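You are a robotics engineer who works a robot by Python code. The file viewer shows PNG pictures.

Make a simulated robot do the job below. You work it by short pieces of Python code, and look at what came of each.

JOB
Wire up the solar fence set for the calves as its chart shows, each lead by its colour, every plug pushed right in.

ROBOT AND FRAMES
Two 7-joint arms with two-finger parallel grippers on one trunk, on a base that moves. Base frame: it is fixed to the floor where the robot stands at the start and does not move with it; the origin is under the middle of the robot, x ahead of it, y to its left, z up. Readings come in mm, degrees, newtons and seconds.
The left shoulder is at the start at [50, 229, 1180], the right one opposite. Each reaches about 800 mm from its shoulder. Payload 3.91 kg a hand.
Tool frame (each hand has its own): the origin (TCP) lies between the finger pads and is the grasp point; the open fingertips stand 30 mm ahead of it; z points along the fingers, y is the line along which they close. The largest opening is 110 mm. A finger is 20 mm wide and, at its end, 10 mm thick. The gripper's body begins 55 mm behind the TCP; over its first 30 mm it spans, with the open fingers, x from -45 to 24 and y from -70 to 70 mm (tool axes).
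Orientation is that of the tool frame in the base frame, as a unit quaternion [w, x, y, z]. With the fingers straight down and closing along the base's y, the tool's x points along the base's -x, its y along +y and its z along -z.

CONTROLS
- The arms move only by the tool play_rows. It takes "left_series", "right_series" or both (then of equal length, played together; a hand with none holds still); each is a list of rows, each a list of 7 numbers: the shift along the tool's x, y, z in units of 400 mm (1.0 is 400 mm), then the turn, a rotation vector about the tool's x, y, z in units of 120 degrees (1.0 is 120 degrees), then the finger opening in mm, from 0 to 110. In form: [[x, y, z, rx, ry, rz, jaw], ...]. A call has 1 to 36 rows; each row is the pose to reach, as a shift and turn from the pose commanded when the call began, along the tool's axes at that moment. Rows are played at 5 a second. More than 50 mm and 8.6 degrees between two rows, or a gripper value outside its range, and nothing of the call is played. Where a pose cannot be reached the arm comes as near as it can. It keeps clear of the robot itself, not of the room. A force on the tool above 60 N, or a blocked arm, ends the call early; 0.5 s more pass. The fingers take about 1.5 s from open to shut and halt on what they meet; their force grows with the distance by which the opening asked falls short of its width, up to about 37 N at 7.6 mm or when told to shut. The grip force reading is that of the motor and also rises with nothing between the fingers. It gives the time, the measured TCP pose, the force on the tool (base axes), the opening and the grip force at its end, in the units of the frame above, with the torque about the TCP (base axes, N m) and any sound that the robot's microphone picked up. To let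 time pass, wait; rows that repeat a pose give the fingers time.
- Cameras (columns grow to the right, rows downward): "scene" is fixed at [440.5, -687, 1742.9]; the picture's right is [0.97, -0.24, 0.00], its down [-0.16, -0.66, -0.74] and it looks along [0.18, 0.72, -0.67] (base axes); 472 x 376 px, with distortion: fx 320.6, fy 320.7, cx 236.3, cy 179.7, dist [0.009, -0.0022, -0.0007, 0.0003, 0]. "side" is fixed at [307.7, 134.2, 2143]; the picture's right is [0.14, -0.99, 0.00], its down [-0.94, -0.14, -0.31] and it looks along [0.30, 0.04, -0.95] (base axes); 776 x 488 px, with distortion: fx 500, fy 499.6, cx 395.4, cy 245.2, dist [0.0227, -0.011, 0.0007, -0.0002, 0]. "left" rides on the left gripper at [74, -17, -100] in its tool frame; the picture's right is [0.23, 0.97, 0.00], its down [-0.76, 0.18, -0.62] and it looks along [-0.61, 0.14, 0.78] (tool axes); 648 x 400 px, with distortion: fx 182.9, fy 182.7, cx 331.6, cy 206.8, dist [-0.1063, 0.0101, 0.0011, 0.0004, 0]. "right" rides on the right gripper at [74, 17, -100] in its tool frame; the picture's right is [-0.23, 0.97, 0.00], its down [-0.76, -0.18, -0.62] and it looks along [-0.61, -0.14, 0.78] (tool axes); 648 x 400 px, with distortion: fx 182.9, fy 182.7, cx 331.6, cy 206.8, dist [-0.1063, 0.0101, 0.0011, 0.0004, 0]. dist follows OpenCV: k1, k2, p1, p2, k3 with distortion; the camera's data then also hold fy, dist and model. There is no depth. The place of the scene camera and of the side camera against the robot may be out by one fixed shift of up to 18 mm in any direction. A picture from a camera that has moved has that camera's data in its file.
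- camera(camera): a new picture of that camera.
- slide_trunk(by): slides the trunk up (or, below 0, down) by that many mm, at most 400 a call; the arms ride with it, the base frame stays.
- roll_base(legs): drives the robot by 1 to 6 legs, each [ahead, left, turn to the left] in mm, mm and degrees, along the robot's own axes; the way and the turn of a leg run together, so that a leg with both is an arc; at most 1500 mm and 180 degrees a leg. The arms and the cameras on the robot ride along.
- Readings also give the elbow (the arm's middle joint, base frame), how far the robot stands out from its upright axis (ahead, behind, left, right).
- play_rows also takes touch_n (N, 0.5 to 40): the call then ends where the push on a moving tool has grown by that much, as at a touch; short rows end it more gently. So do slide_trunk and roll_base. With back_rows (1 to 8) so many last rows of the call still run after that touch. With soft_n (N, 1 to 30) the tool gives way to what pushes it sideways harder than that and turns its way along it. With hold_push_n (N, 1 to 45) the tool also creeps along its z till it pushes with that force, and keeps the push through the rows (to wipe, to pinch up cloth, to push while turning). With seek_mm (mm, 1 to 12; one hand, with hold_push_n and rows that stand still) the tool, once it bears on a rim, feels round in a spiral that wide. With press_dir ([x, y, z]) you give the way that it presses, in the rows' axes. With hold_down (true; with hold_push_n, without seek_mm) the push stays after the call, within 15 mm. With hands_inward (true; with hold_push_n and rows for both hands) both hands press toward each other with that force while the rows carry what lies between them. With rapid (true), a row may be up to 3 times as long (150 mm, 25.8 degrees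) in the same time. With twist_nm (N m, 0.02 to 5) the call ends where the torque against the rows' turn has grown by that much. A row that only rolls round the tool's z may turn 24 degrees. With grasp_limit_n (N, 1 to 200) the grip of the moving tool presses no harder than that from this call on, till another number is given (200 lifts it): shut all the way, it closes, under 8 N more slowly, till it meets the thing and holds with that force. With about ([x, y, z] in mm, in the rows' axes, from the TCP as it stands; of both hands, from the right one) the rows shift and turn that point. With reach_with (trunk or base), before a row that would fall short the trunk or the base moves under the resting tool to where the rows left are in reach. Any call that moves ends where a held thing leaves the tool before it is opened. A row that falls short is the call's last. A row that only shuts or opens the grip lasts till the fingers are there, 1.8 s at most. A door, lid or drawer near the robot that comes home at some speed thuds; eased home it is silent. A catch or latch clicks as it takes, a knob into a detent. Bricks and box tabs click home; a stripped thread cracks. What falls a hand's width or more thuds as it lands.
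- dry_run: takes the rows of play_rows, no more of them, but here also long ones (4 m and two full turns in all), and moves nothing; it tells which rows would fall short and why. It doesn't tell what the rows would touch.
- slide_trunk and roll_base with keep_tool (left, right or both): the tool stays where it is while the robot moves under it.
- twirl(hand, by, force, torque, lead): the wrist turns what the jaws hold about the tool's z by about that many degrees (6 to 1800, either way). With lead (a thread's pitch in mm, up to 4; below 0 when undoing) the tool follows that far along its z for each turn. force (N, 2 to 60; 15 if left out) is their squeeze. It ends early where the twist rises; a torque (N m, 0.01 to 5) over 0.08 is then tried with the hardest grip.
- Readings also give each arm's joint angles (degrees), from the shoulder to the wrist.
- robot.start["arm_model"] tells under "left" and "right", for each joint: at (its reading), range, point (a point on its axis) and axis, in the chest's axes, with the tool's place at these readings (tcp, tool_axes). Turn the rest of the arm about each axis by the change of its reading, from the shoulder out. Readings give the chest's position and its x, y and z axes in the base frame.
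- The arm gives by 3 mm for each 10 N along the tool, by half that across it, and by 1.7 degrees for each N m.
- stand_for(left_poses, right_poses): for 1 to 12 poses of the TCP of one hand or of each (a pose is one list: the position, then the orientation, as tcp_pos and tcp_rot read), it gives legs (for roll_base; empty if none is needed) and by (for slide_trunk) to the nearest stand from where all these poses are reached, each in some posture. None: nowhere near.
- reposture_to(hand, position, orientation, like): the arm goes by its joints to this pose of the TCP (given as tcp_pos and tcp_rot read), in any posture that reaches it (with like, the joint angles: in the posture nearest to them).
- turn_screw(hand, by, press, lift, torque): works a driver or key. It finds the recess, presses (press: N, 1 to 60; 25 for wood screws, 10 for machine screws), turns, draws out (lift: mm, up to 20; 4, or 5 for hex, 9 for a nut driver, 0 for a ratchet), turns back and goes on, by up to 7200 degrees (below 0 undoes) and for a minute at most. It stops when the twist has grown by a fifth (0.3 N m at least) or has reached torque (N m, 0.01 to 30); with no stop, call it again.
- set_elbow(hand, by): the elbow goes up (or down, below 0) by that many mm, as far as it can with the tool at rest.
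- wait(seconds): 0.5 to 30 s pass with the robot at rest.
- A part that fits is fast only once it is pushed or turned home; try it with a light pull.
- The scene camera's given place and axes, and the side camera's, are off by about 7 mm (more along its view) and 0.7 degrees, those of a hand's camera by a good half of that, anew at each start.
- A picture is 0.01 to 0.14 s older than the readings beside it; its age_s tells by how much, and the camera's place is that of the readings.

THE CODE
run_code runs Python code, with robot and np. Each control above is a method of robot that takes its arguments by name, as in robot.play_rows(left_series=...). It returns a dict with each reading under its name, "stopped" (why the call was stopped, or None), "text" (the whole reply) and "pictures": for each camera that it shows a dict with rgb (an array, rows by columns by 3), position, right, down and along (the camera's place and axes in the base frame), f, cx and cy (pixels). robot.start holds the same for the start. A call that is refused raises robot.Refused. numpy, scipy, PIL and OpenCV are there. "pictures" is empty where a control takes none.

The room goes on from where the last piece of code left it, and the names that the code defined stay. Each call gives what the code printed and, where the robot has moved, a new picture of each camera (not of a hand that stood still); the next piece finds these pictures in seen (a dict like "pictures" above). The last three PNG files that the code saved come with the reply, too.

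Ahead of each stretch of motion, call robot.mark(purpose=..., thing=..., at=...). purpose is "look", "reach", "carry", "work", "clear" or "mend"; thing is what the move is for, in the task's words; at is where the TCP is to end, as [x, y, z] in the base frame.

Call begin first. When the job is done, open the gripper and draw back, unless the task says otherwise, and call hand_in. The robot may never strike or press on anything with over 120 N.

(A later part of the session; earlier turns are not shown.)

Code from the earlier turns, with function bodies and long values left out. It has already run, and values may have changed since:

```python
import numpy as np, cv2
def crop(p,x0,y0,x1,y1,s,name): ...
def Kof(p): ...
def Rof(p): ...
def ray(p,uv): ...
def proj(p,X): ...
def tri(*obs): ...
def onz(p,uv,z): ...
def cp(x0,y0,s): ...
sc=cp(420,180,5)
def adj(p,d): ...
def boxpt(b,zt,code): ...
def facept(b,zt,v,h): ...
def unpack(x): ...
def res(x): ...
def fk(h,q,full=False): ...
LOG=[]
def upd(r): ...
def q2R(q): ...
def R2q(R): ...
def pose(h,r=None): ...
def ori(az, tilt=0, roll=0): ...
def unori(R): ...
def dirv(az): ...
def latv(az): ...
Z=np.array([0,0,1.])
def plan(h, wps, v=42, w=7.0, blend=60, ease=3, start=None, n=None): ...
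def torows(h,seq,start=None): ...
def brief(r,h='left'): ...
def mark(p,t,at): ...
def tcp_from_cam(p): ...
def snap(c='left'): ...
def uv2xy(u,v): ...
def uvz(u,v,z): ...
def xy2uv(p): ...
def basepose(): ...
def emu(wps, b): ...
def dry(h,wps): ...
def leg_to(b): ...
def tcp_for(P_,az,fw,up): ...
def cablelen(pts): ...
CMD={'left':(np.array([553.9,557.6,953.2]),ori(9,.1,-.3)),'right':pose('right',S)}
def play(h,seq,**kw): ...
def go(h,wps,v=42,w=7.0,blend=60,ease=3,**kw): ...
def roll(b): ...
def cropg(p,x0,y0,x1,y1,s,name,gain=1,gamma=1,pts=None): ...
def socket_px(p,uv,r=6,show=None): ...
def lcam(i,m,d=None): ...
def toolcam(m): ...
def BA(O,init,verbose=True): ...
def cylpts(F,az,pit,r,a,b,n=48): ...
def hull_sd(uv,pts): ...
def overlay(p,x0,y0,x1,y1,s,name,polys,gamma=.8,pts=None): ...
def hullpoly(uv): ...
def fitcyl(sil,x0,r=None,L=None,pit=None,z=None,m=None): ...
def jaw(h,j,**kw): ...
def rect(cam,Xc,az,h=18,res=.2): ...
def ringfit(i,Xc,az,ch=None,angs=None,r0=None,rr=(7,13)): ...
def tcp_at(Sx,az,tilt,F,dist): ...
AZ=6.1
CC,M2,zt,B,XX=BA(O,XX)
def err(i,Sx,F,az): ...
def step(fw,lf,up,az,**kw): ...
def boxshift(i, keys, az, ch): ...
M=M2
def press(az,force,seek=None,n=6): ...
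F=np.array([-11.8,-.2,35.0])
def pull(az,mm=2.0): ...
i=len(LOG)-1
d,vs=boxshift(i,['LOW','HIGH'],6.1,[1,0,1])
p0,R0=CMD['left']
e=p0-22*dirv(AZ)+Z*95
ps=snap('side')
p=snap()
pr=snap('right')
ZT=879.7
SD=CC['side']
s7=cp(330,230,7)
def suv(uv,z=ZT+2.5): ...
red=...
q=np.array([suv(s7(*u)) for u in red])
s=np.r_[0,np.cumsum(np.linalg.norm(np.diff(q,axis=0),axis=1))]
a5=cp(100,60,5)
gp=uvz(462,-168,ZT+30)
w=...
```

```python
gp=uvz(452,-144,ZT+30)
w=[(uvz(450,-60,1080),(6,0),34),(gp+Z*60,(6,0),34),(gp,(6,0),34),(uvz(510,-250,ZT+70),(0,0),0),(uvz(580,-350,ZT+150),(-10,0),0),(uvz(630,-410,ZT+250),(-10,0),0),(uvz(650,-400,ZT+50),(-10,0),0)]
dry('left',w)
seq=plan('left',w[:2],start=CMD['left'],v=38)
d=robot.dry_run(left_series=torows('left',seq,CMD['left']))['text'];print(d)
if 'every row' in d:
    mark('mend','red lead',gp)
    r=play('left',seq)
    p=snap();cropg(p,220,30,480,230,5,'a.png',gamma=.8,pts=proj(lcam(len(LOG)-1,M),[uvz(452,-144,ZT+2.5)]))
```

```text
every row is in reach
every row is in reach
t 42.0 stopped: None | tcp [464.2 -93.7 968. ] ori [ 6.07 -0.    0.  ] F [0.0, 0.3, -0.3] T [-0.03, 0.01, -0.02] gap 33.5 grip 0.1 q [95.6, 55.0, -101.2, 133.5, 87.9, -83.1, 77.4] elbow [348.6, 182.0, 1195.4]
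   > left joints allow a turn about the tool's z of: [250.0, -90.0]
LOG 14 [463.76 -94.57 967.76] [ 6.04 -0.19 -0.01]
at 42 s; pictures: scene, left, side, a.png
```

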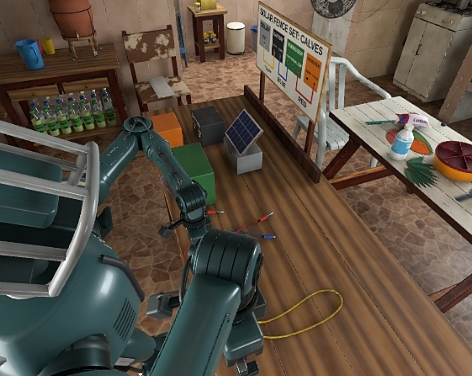

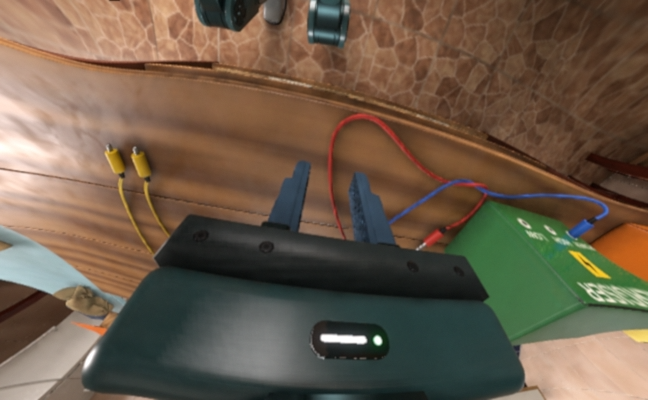

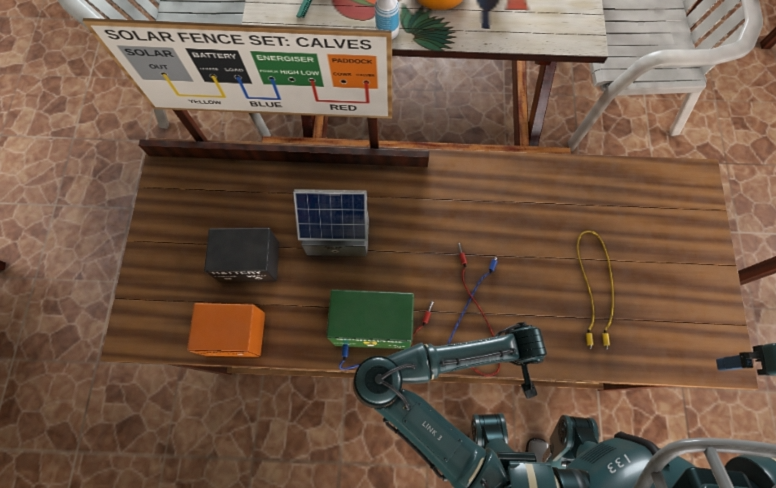

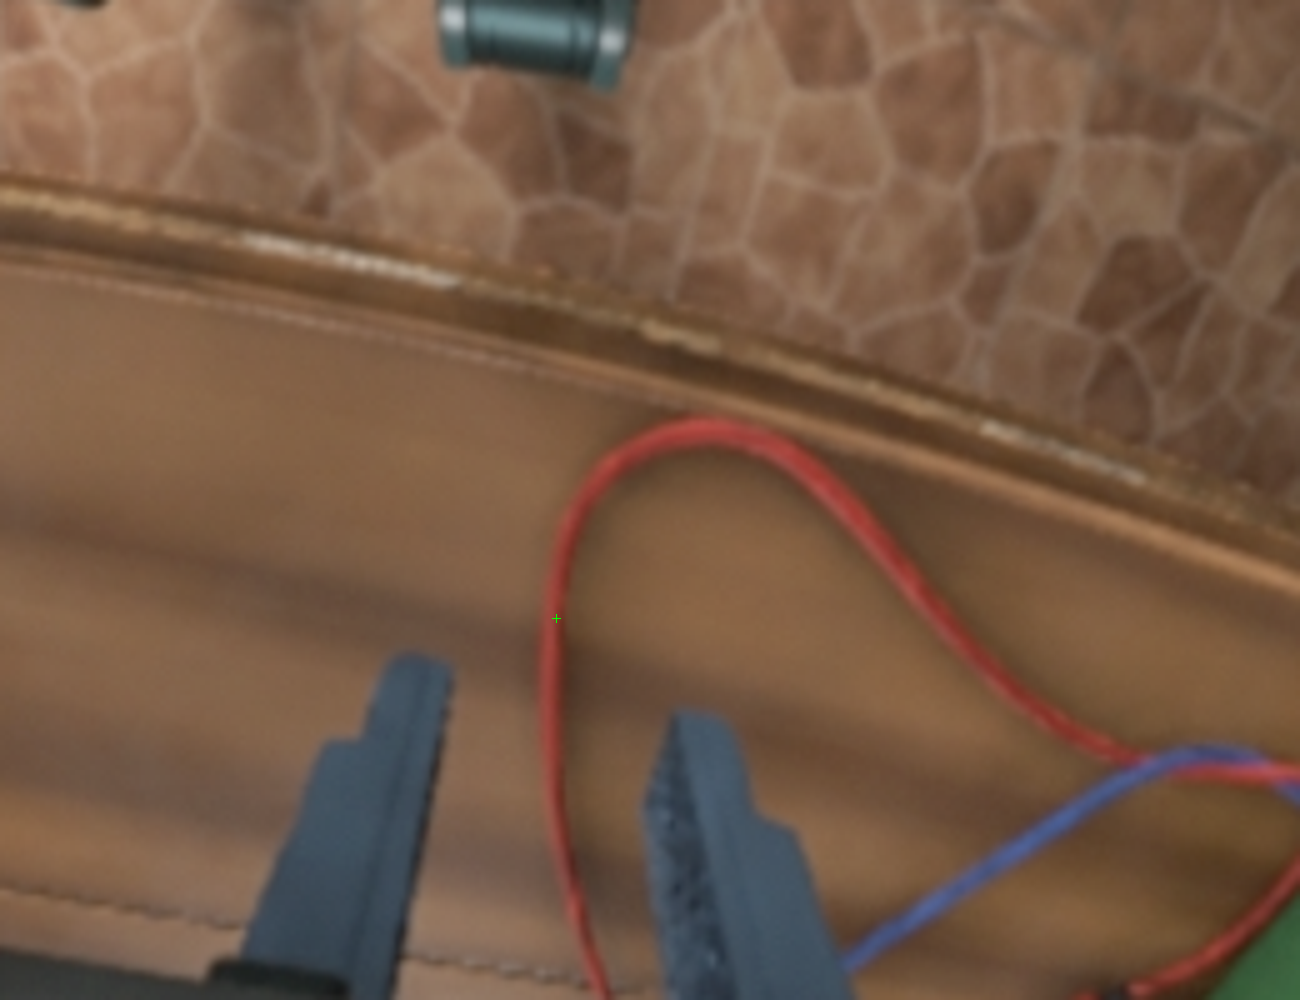

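```python
mark('mend','red lead',gp)
r=go('left',[(uvz(452,-144,919),(6,0),26)],v=22)
r=go('left',[(uvz(452,-144,906),(6,0),26)],v=2,ease=1,touch_n=2.5)
p=snap();cropg(p,270,130,390,240,8,'a.png',gamma=.8)
```

```text
t 43.8 stopped: None | tcp [463.1 -94.1 919.2] ori [ 6.07 -0.11  0.01] F [-0.9, -0.4, -0.1] T [0.04, 0.0, 0.01] gap 25.4 grip 0.1 q [88.9, 54.2, -105.1, 131.8, 78.9, -78.6, 77.9] elbow [354.8, 179.1, 1174.3]
   > left joints allow a turn about the tool's z of: [250.0, -90.0]
t 45.7 stopped: stopped in row 7 (left hand): the force on the tool changed by as much as was asked; the commanded pose now lies on the row's line, as far along as the tool got | tcp [465.1 -92.9 910.8] ori [ 6.07 -0.11  0.01] F [-0.2, 0.0, 1.1] T [0.02, -0.01, -0.03] gap 25.4 grip 0.0 q [87.8, 53.9, -105.6, 131.1, 77.5, -77.9, 77.9] elbow [355.8, 178.7, 1167.2]
   > left joints allow a turn about the tool's z of: [250.0, -90.0]
   > stopped in row 7 (left hand): the force on the tool changed by as much as was asked; the commanded pose now lies on the row's line, as far along as the tool got
LOG 15 [465.49 -93.24 910.05] [ 5.99 -0.12  0.03]
at 46 s; pictures: scene, left, side, a.png
```

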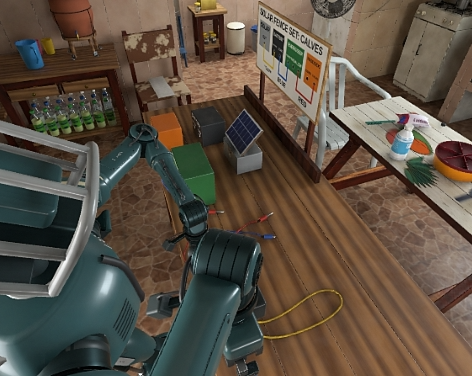

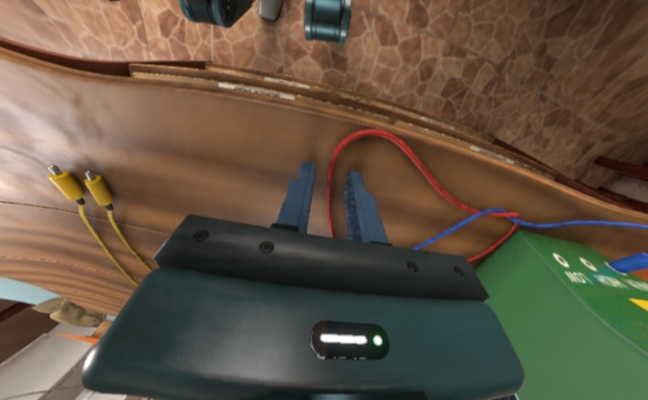

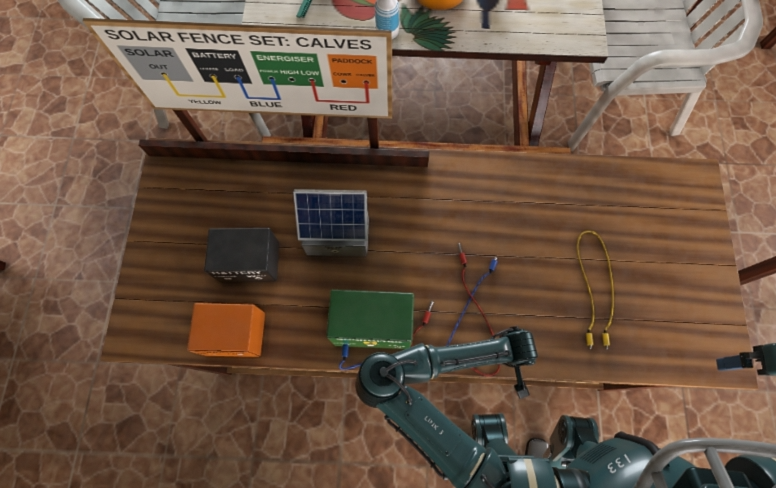

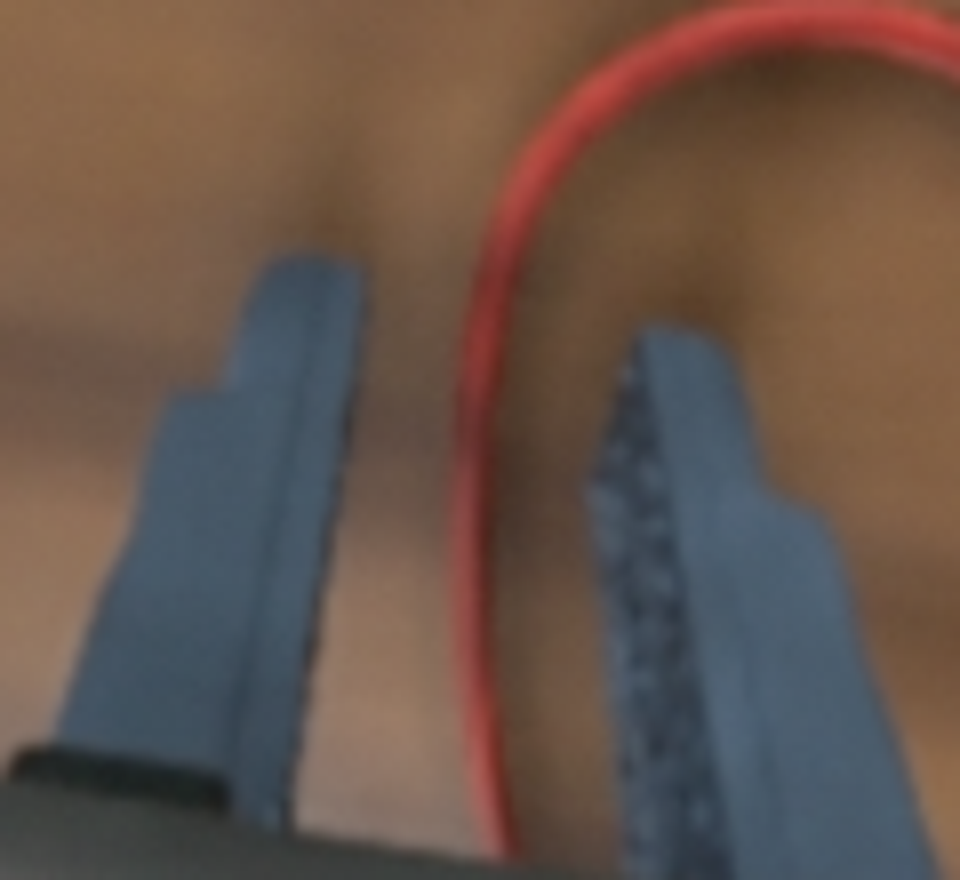

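```python
r=jaw('left',0)
if r['left_finger_gap']>1.0:
    e=uvz(545,-305,ZT+105)
    mark('mend','red lead',e)
    r=go('left',[(uvz(470,-175,ZT+62),(4,0),0),(e,(-5,0),0)],v=16)
ps=snap('side');cropg(ps,330,210,640,390,5,'a.png',gamma=.8)
p=snap();cropg(p,280,40,648,300,4,'b.png',gamma=.8)
```

```text
t 46.4 stopped: None | tcp [465.2 -92.9 910.8] ori [ 6.07 -0.11  0.01] F [-0.3, -0.7, -0.3] T [0.03, -0.01, -0.02] gap 2.9 grip 37.0 q [87.8, 53.9, -105.6, 131.2, 77.5, -77.9, 77.9] elbow [355.8, 178.7, 1167.2]
   > left joints allow a turn about the tool's z of: [250.0, -90.0]
t 49.7 stopped: None | tcp [ 574.  -244.2  983.4] ori [-5.27 -0.22 -0.24] F [-1.2, 1.2, -0.1] T [0.0, -0.03, 0.02] gap 2.9 grip 36.8 q [92.7, 19.8, -94.7, 101.1, 92.0, -85.7, 68.9] elbow [473.9, 38.5, 1195.3]
   > left joints allow a turn about the tool's z of: [240.0, -100.0]
LOG 16 [ 575.1  -244.28  984.95] [-5.34 -0.14 -0.26]
at 50 s; pictures: scene, left, side, a.png, b.png
```

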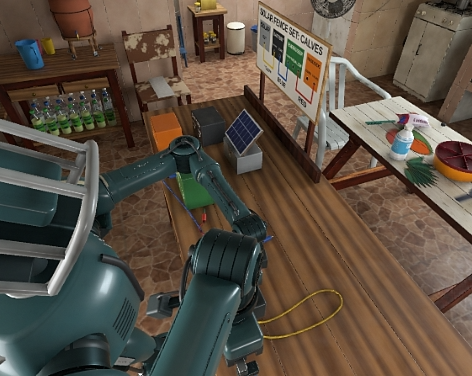

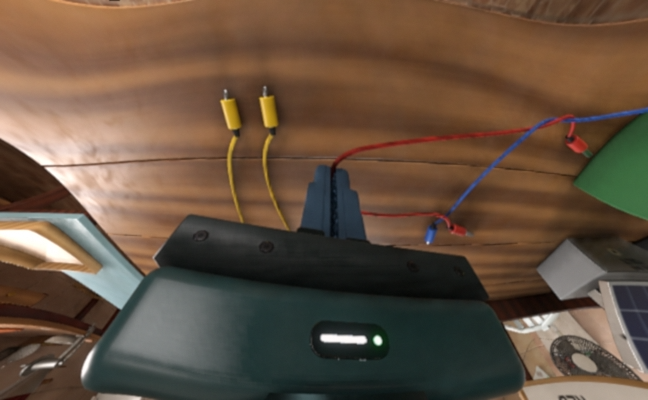

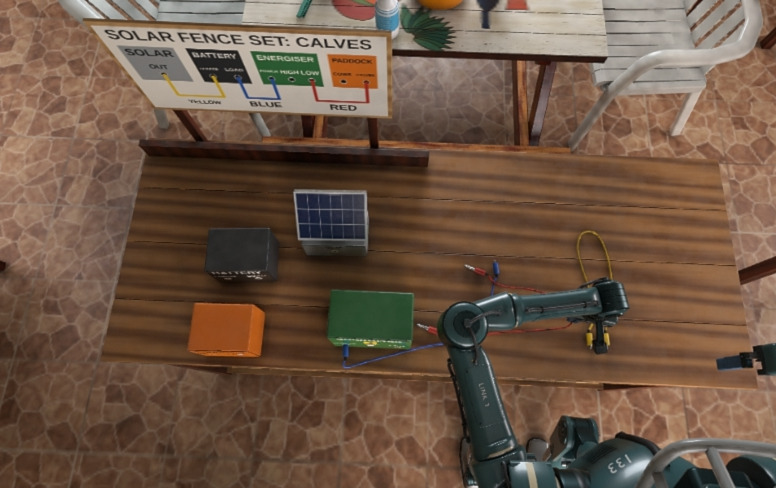

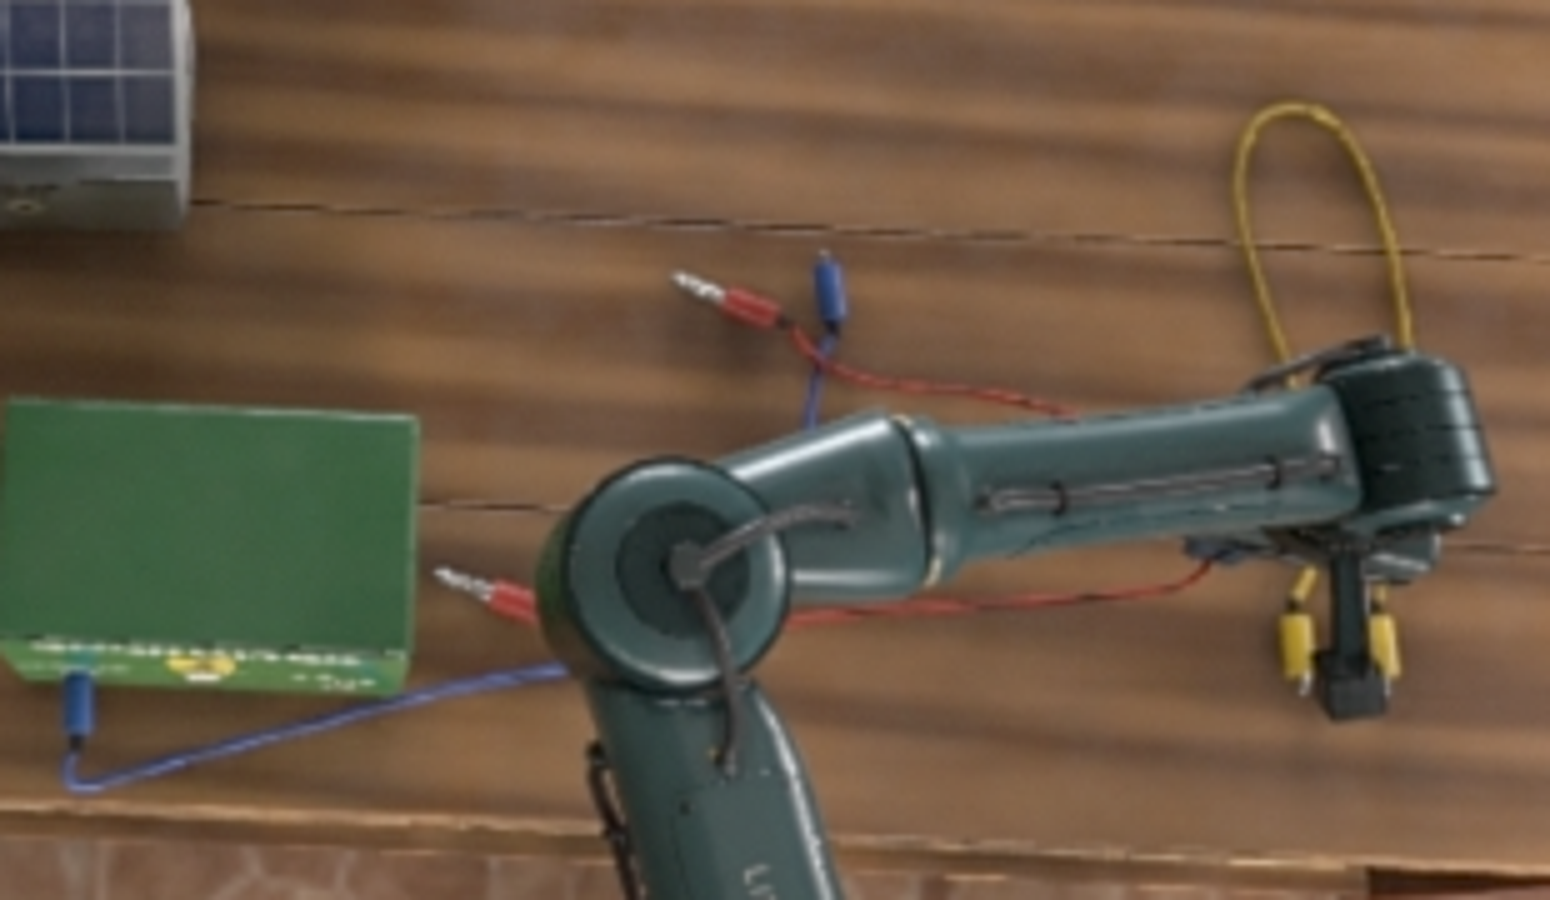

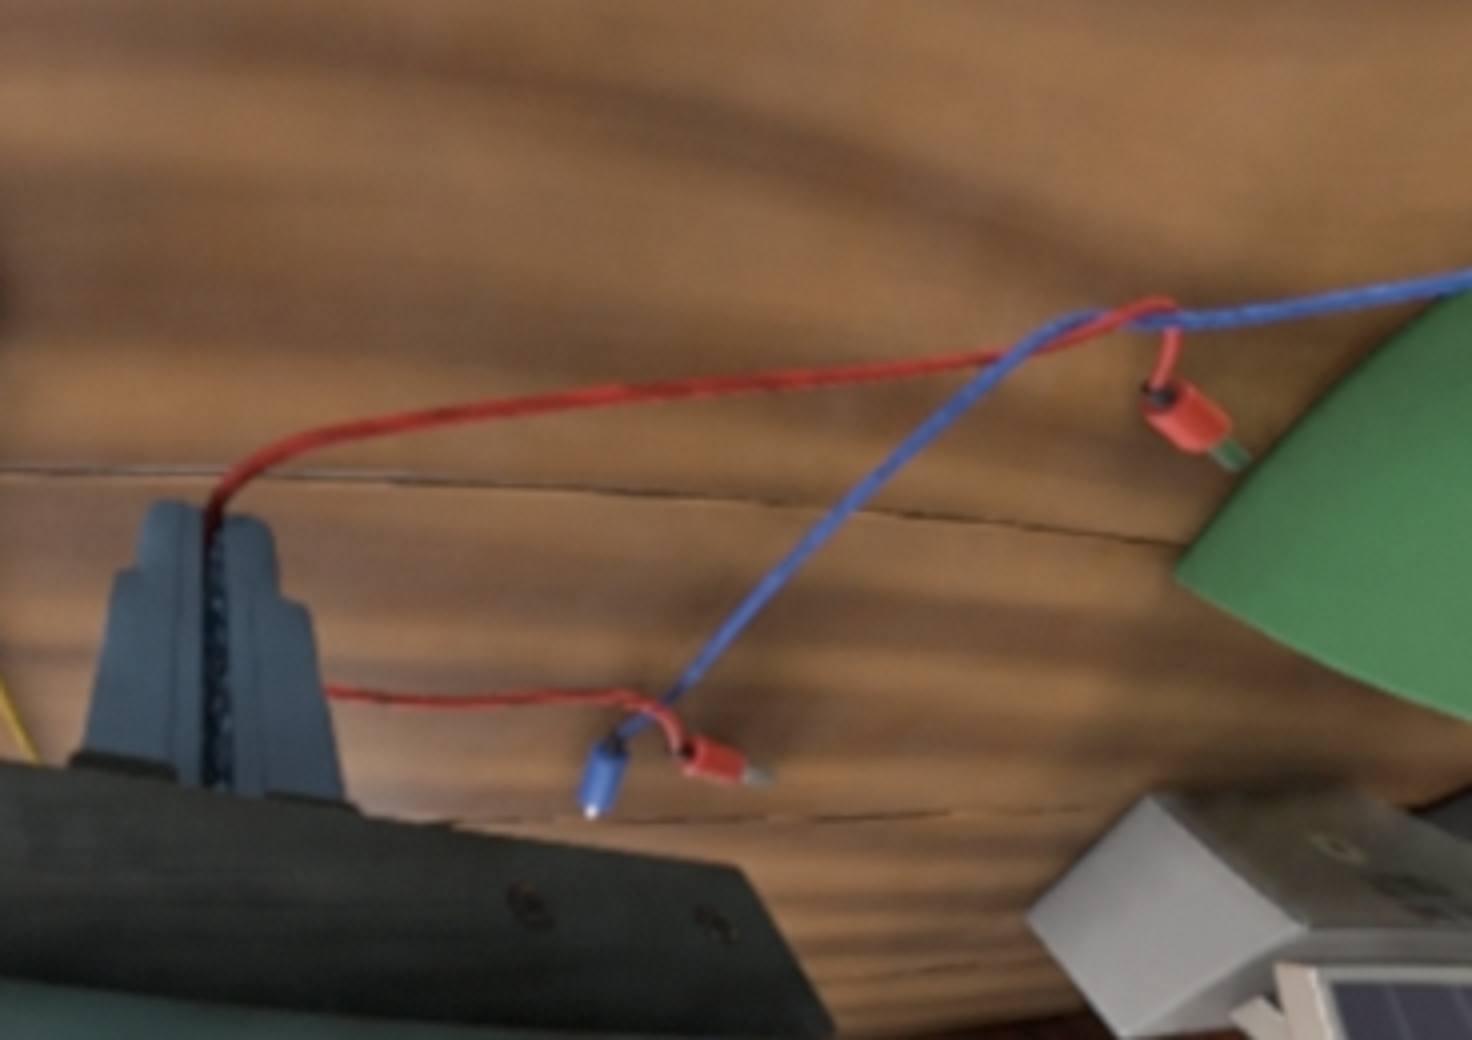

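```python
e=uvz(612,-425,ZT+185)
mark('mend','red lead',e)
r=go('left',[(e,(-12,0),0)],v=6,ease=2,touch_n=4)
ps=snap('side');cropg(ps,330,210,640,390,5,'a.png',gamma=.8)
p=snap();cropg(p,280,40,648,300,4,'b.png',gamma=.8)
pr=snap('right');cropg(pr,360,50,620,220,6,'c.png',gamma=.8)
```

```text
t 56.9 stopped: None | tcp [ 652.9 -356.9 1064.8] ori [-11.93   0.04  -0.34] F [-0.2, -0.1, -0.7] T [0.05, 0.05, 0.01] gap 2.9 grip 37.5 q [99.4, -6.5, -88.8, 61.6, 98.4, -94.2, 49.6] elbow [495.5, -100.7, 1229.5]
   > left joints allow a turn about the tool's z of: [220.0, -120.0]
LOG 17 [ 655.17 -354.13 1064.42] [-12.07   0.06  -0.56]
at 58 s; pictures: scene, left, side, a.png, b.png, c.png
```

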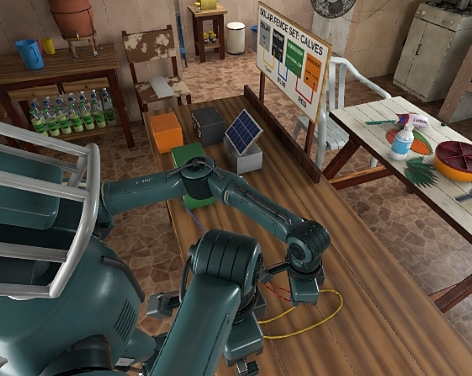

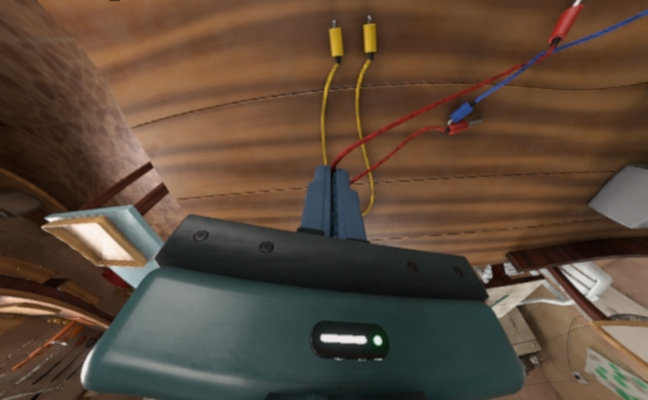

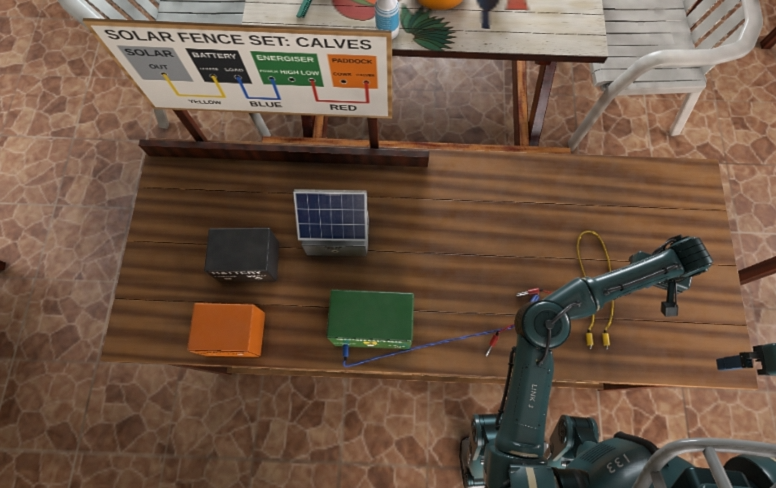

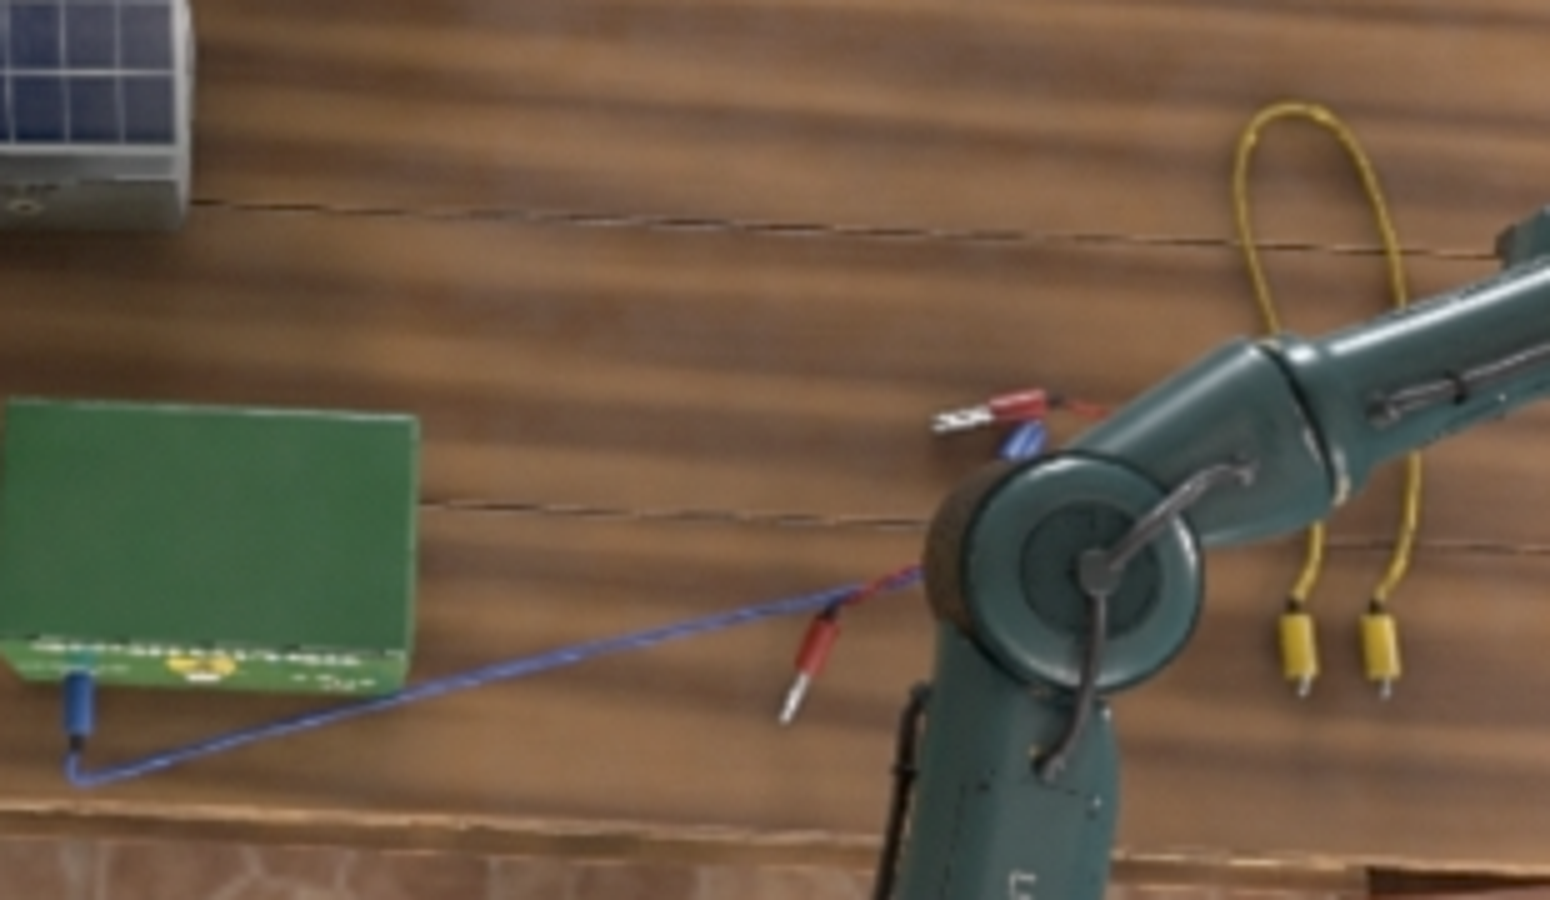

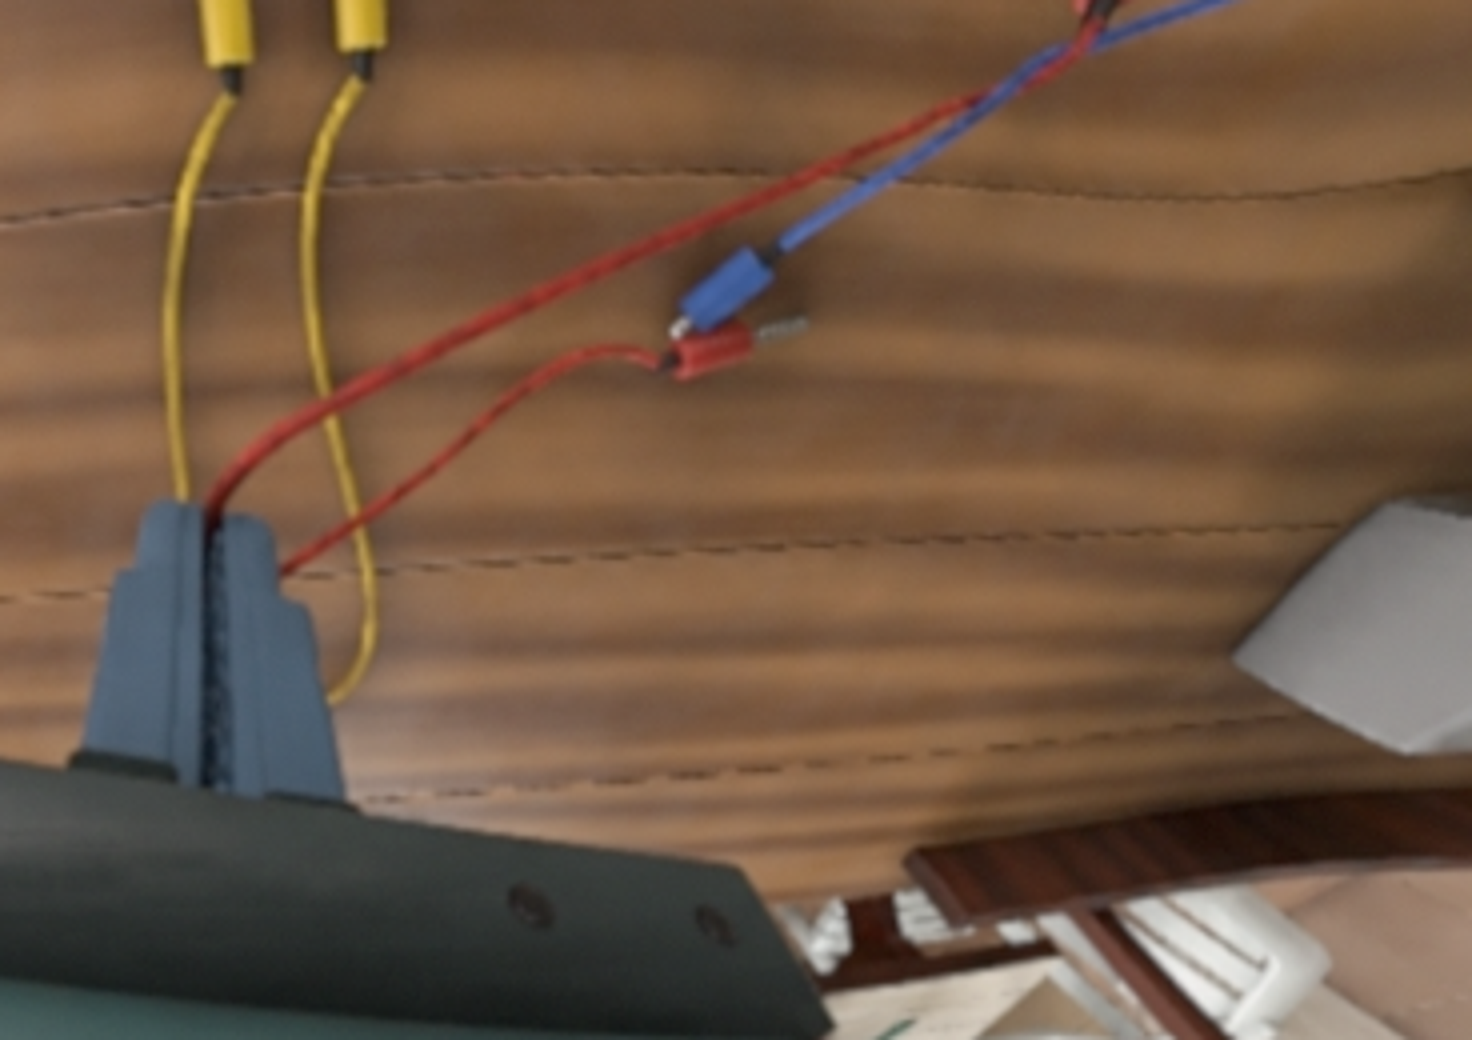

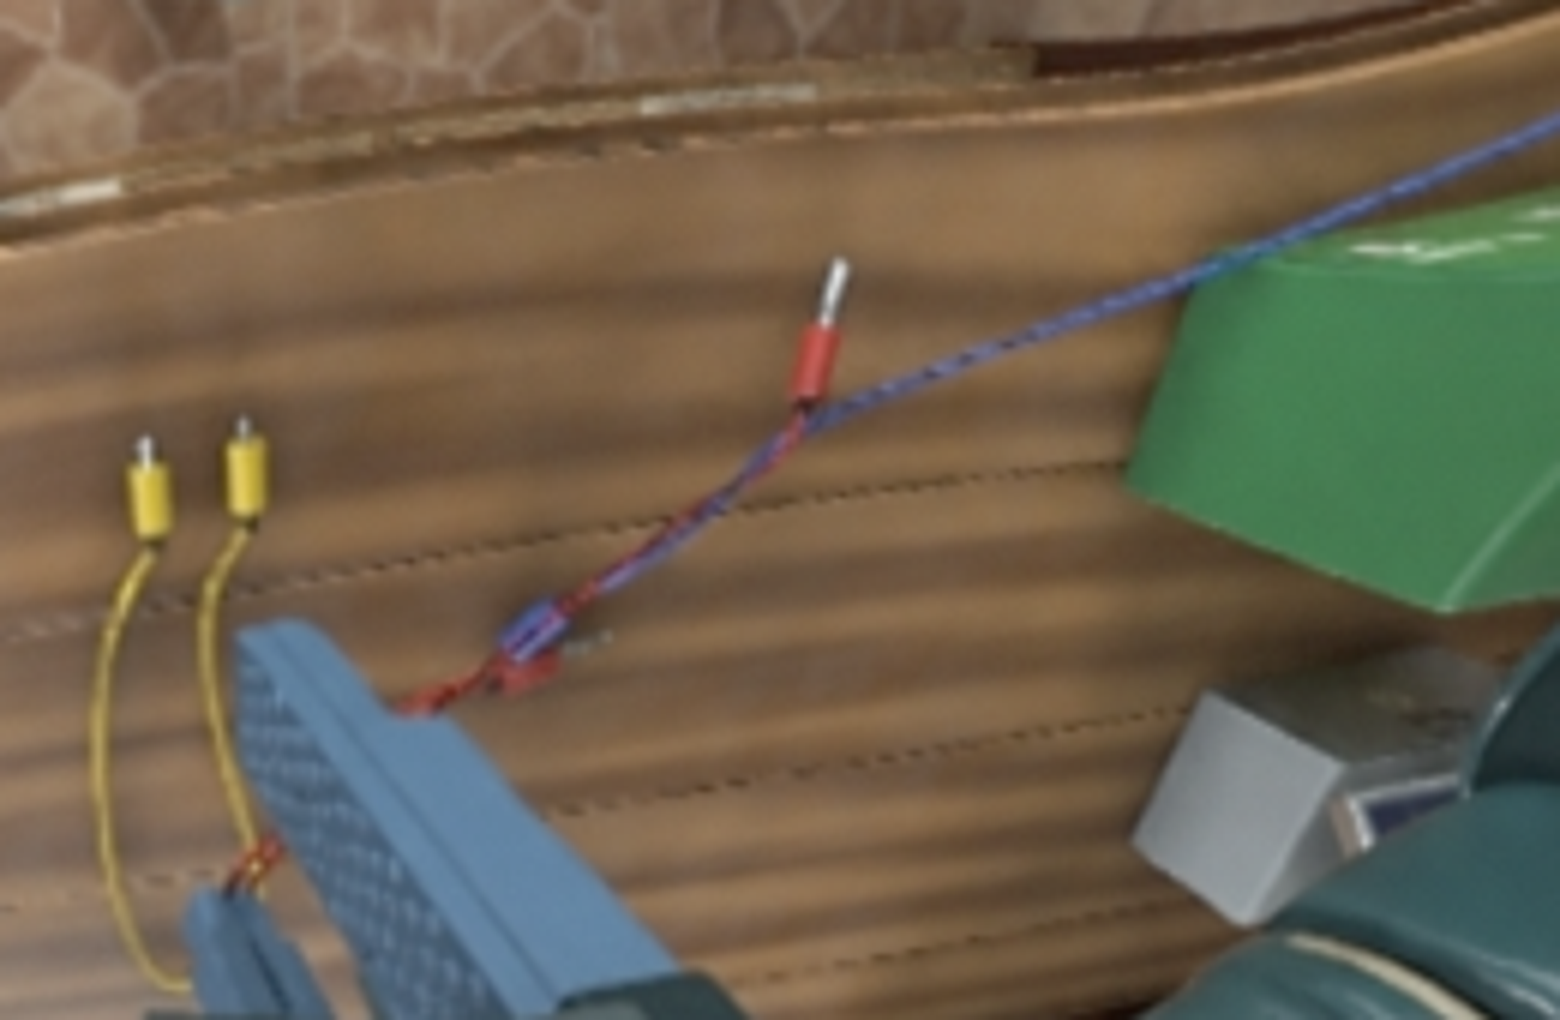

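```python
def roll(b,**kw):
    c=basepose();off={h:(pose(h)[1].T@(CMD[h][0]-pose(h)[0]),pose(h)[1].T@CMD[h][1]) for h in CMD}
    r=upd(robot.roll_base(legs=[leg_to(b)],**kw));d=basepose()
    for h in CMD: p,R=pose(h);CMD[h]=(p+R@off[h][0],R@off[h][1])
    brief(r);print('base',d,xy2uv(d),'chest',r['chest position']);return r
b=basepose();b[:2]+=-140*latv(6.3)[:2]
mark('mend','red lead',e-140*latv(6.3))
r=roll(b,touch_n=4)
ps=snap('side');cropg(ps,330,210,640,390,5,'a.png',gamma=.8)
p=snap();cropg(p,280,0,648,260,4,'b.png',gamma=.8)
pr=snap('right');cropg(pr,380,50,640,220,6,'c.png',gamma=.8)
```

```text
t 61.1 stopped: None | tcp [ 668.  -495.2 1063.8] ori [-12.17   0.16  -0.44] F [-1.6, -0.7, 0.1] T [0.03, 0.02, -0.03] gap 2.9 grip 37.0 q [99.4, -6.4, -88.8, 61.6, 98.4, -94.1, 49.6] elbow [512.3, -238.5, 1225.6]
base [ 179.9 -455.3    6.5] [ 128.85 -472.29] chest [181.7, -453.1, 1177.5]
LOG 18 [ 668.16 -494.2  1064.92] [-12.22   0.04  -0.48]
at 61 s; pictures: scene, right, left, side, a.png, b.png, c.png
```

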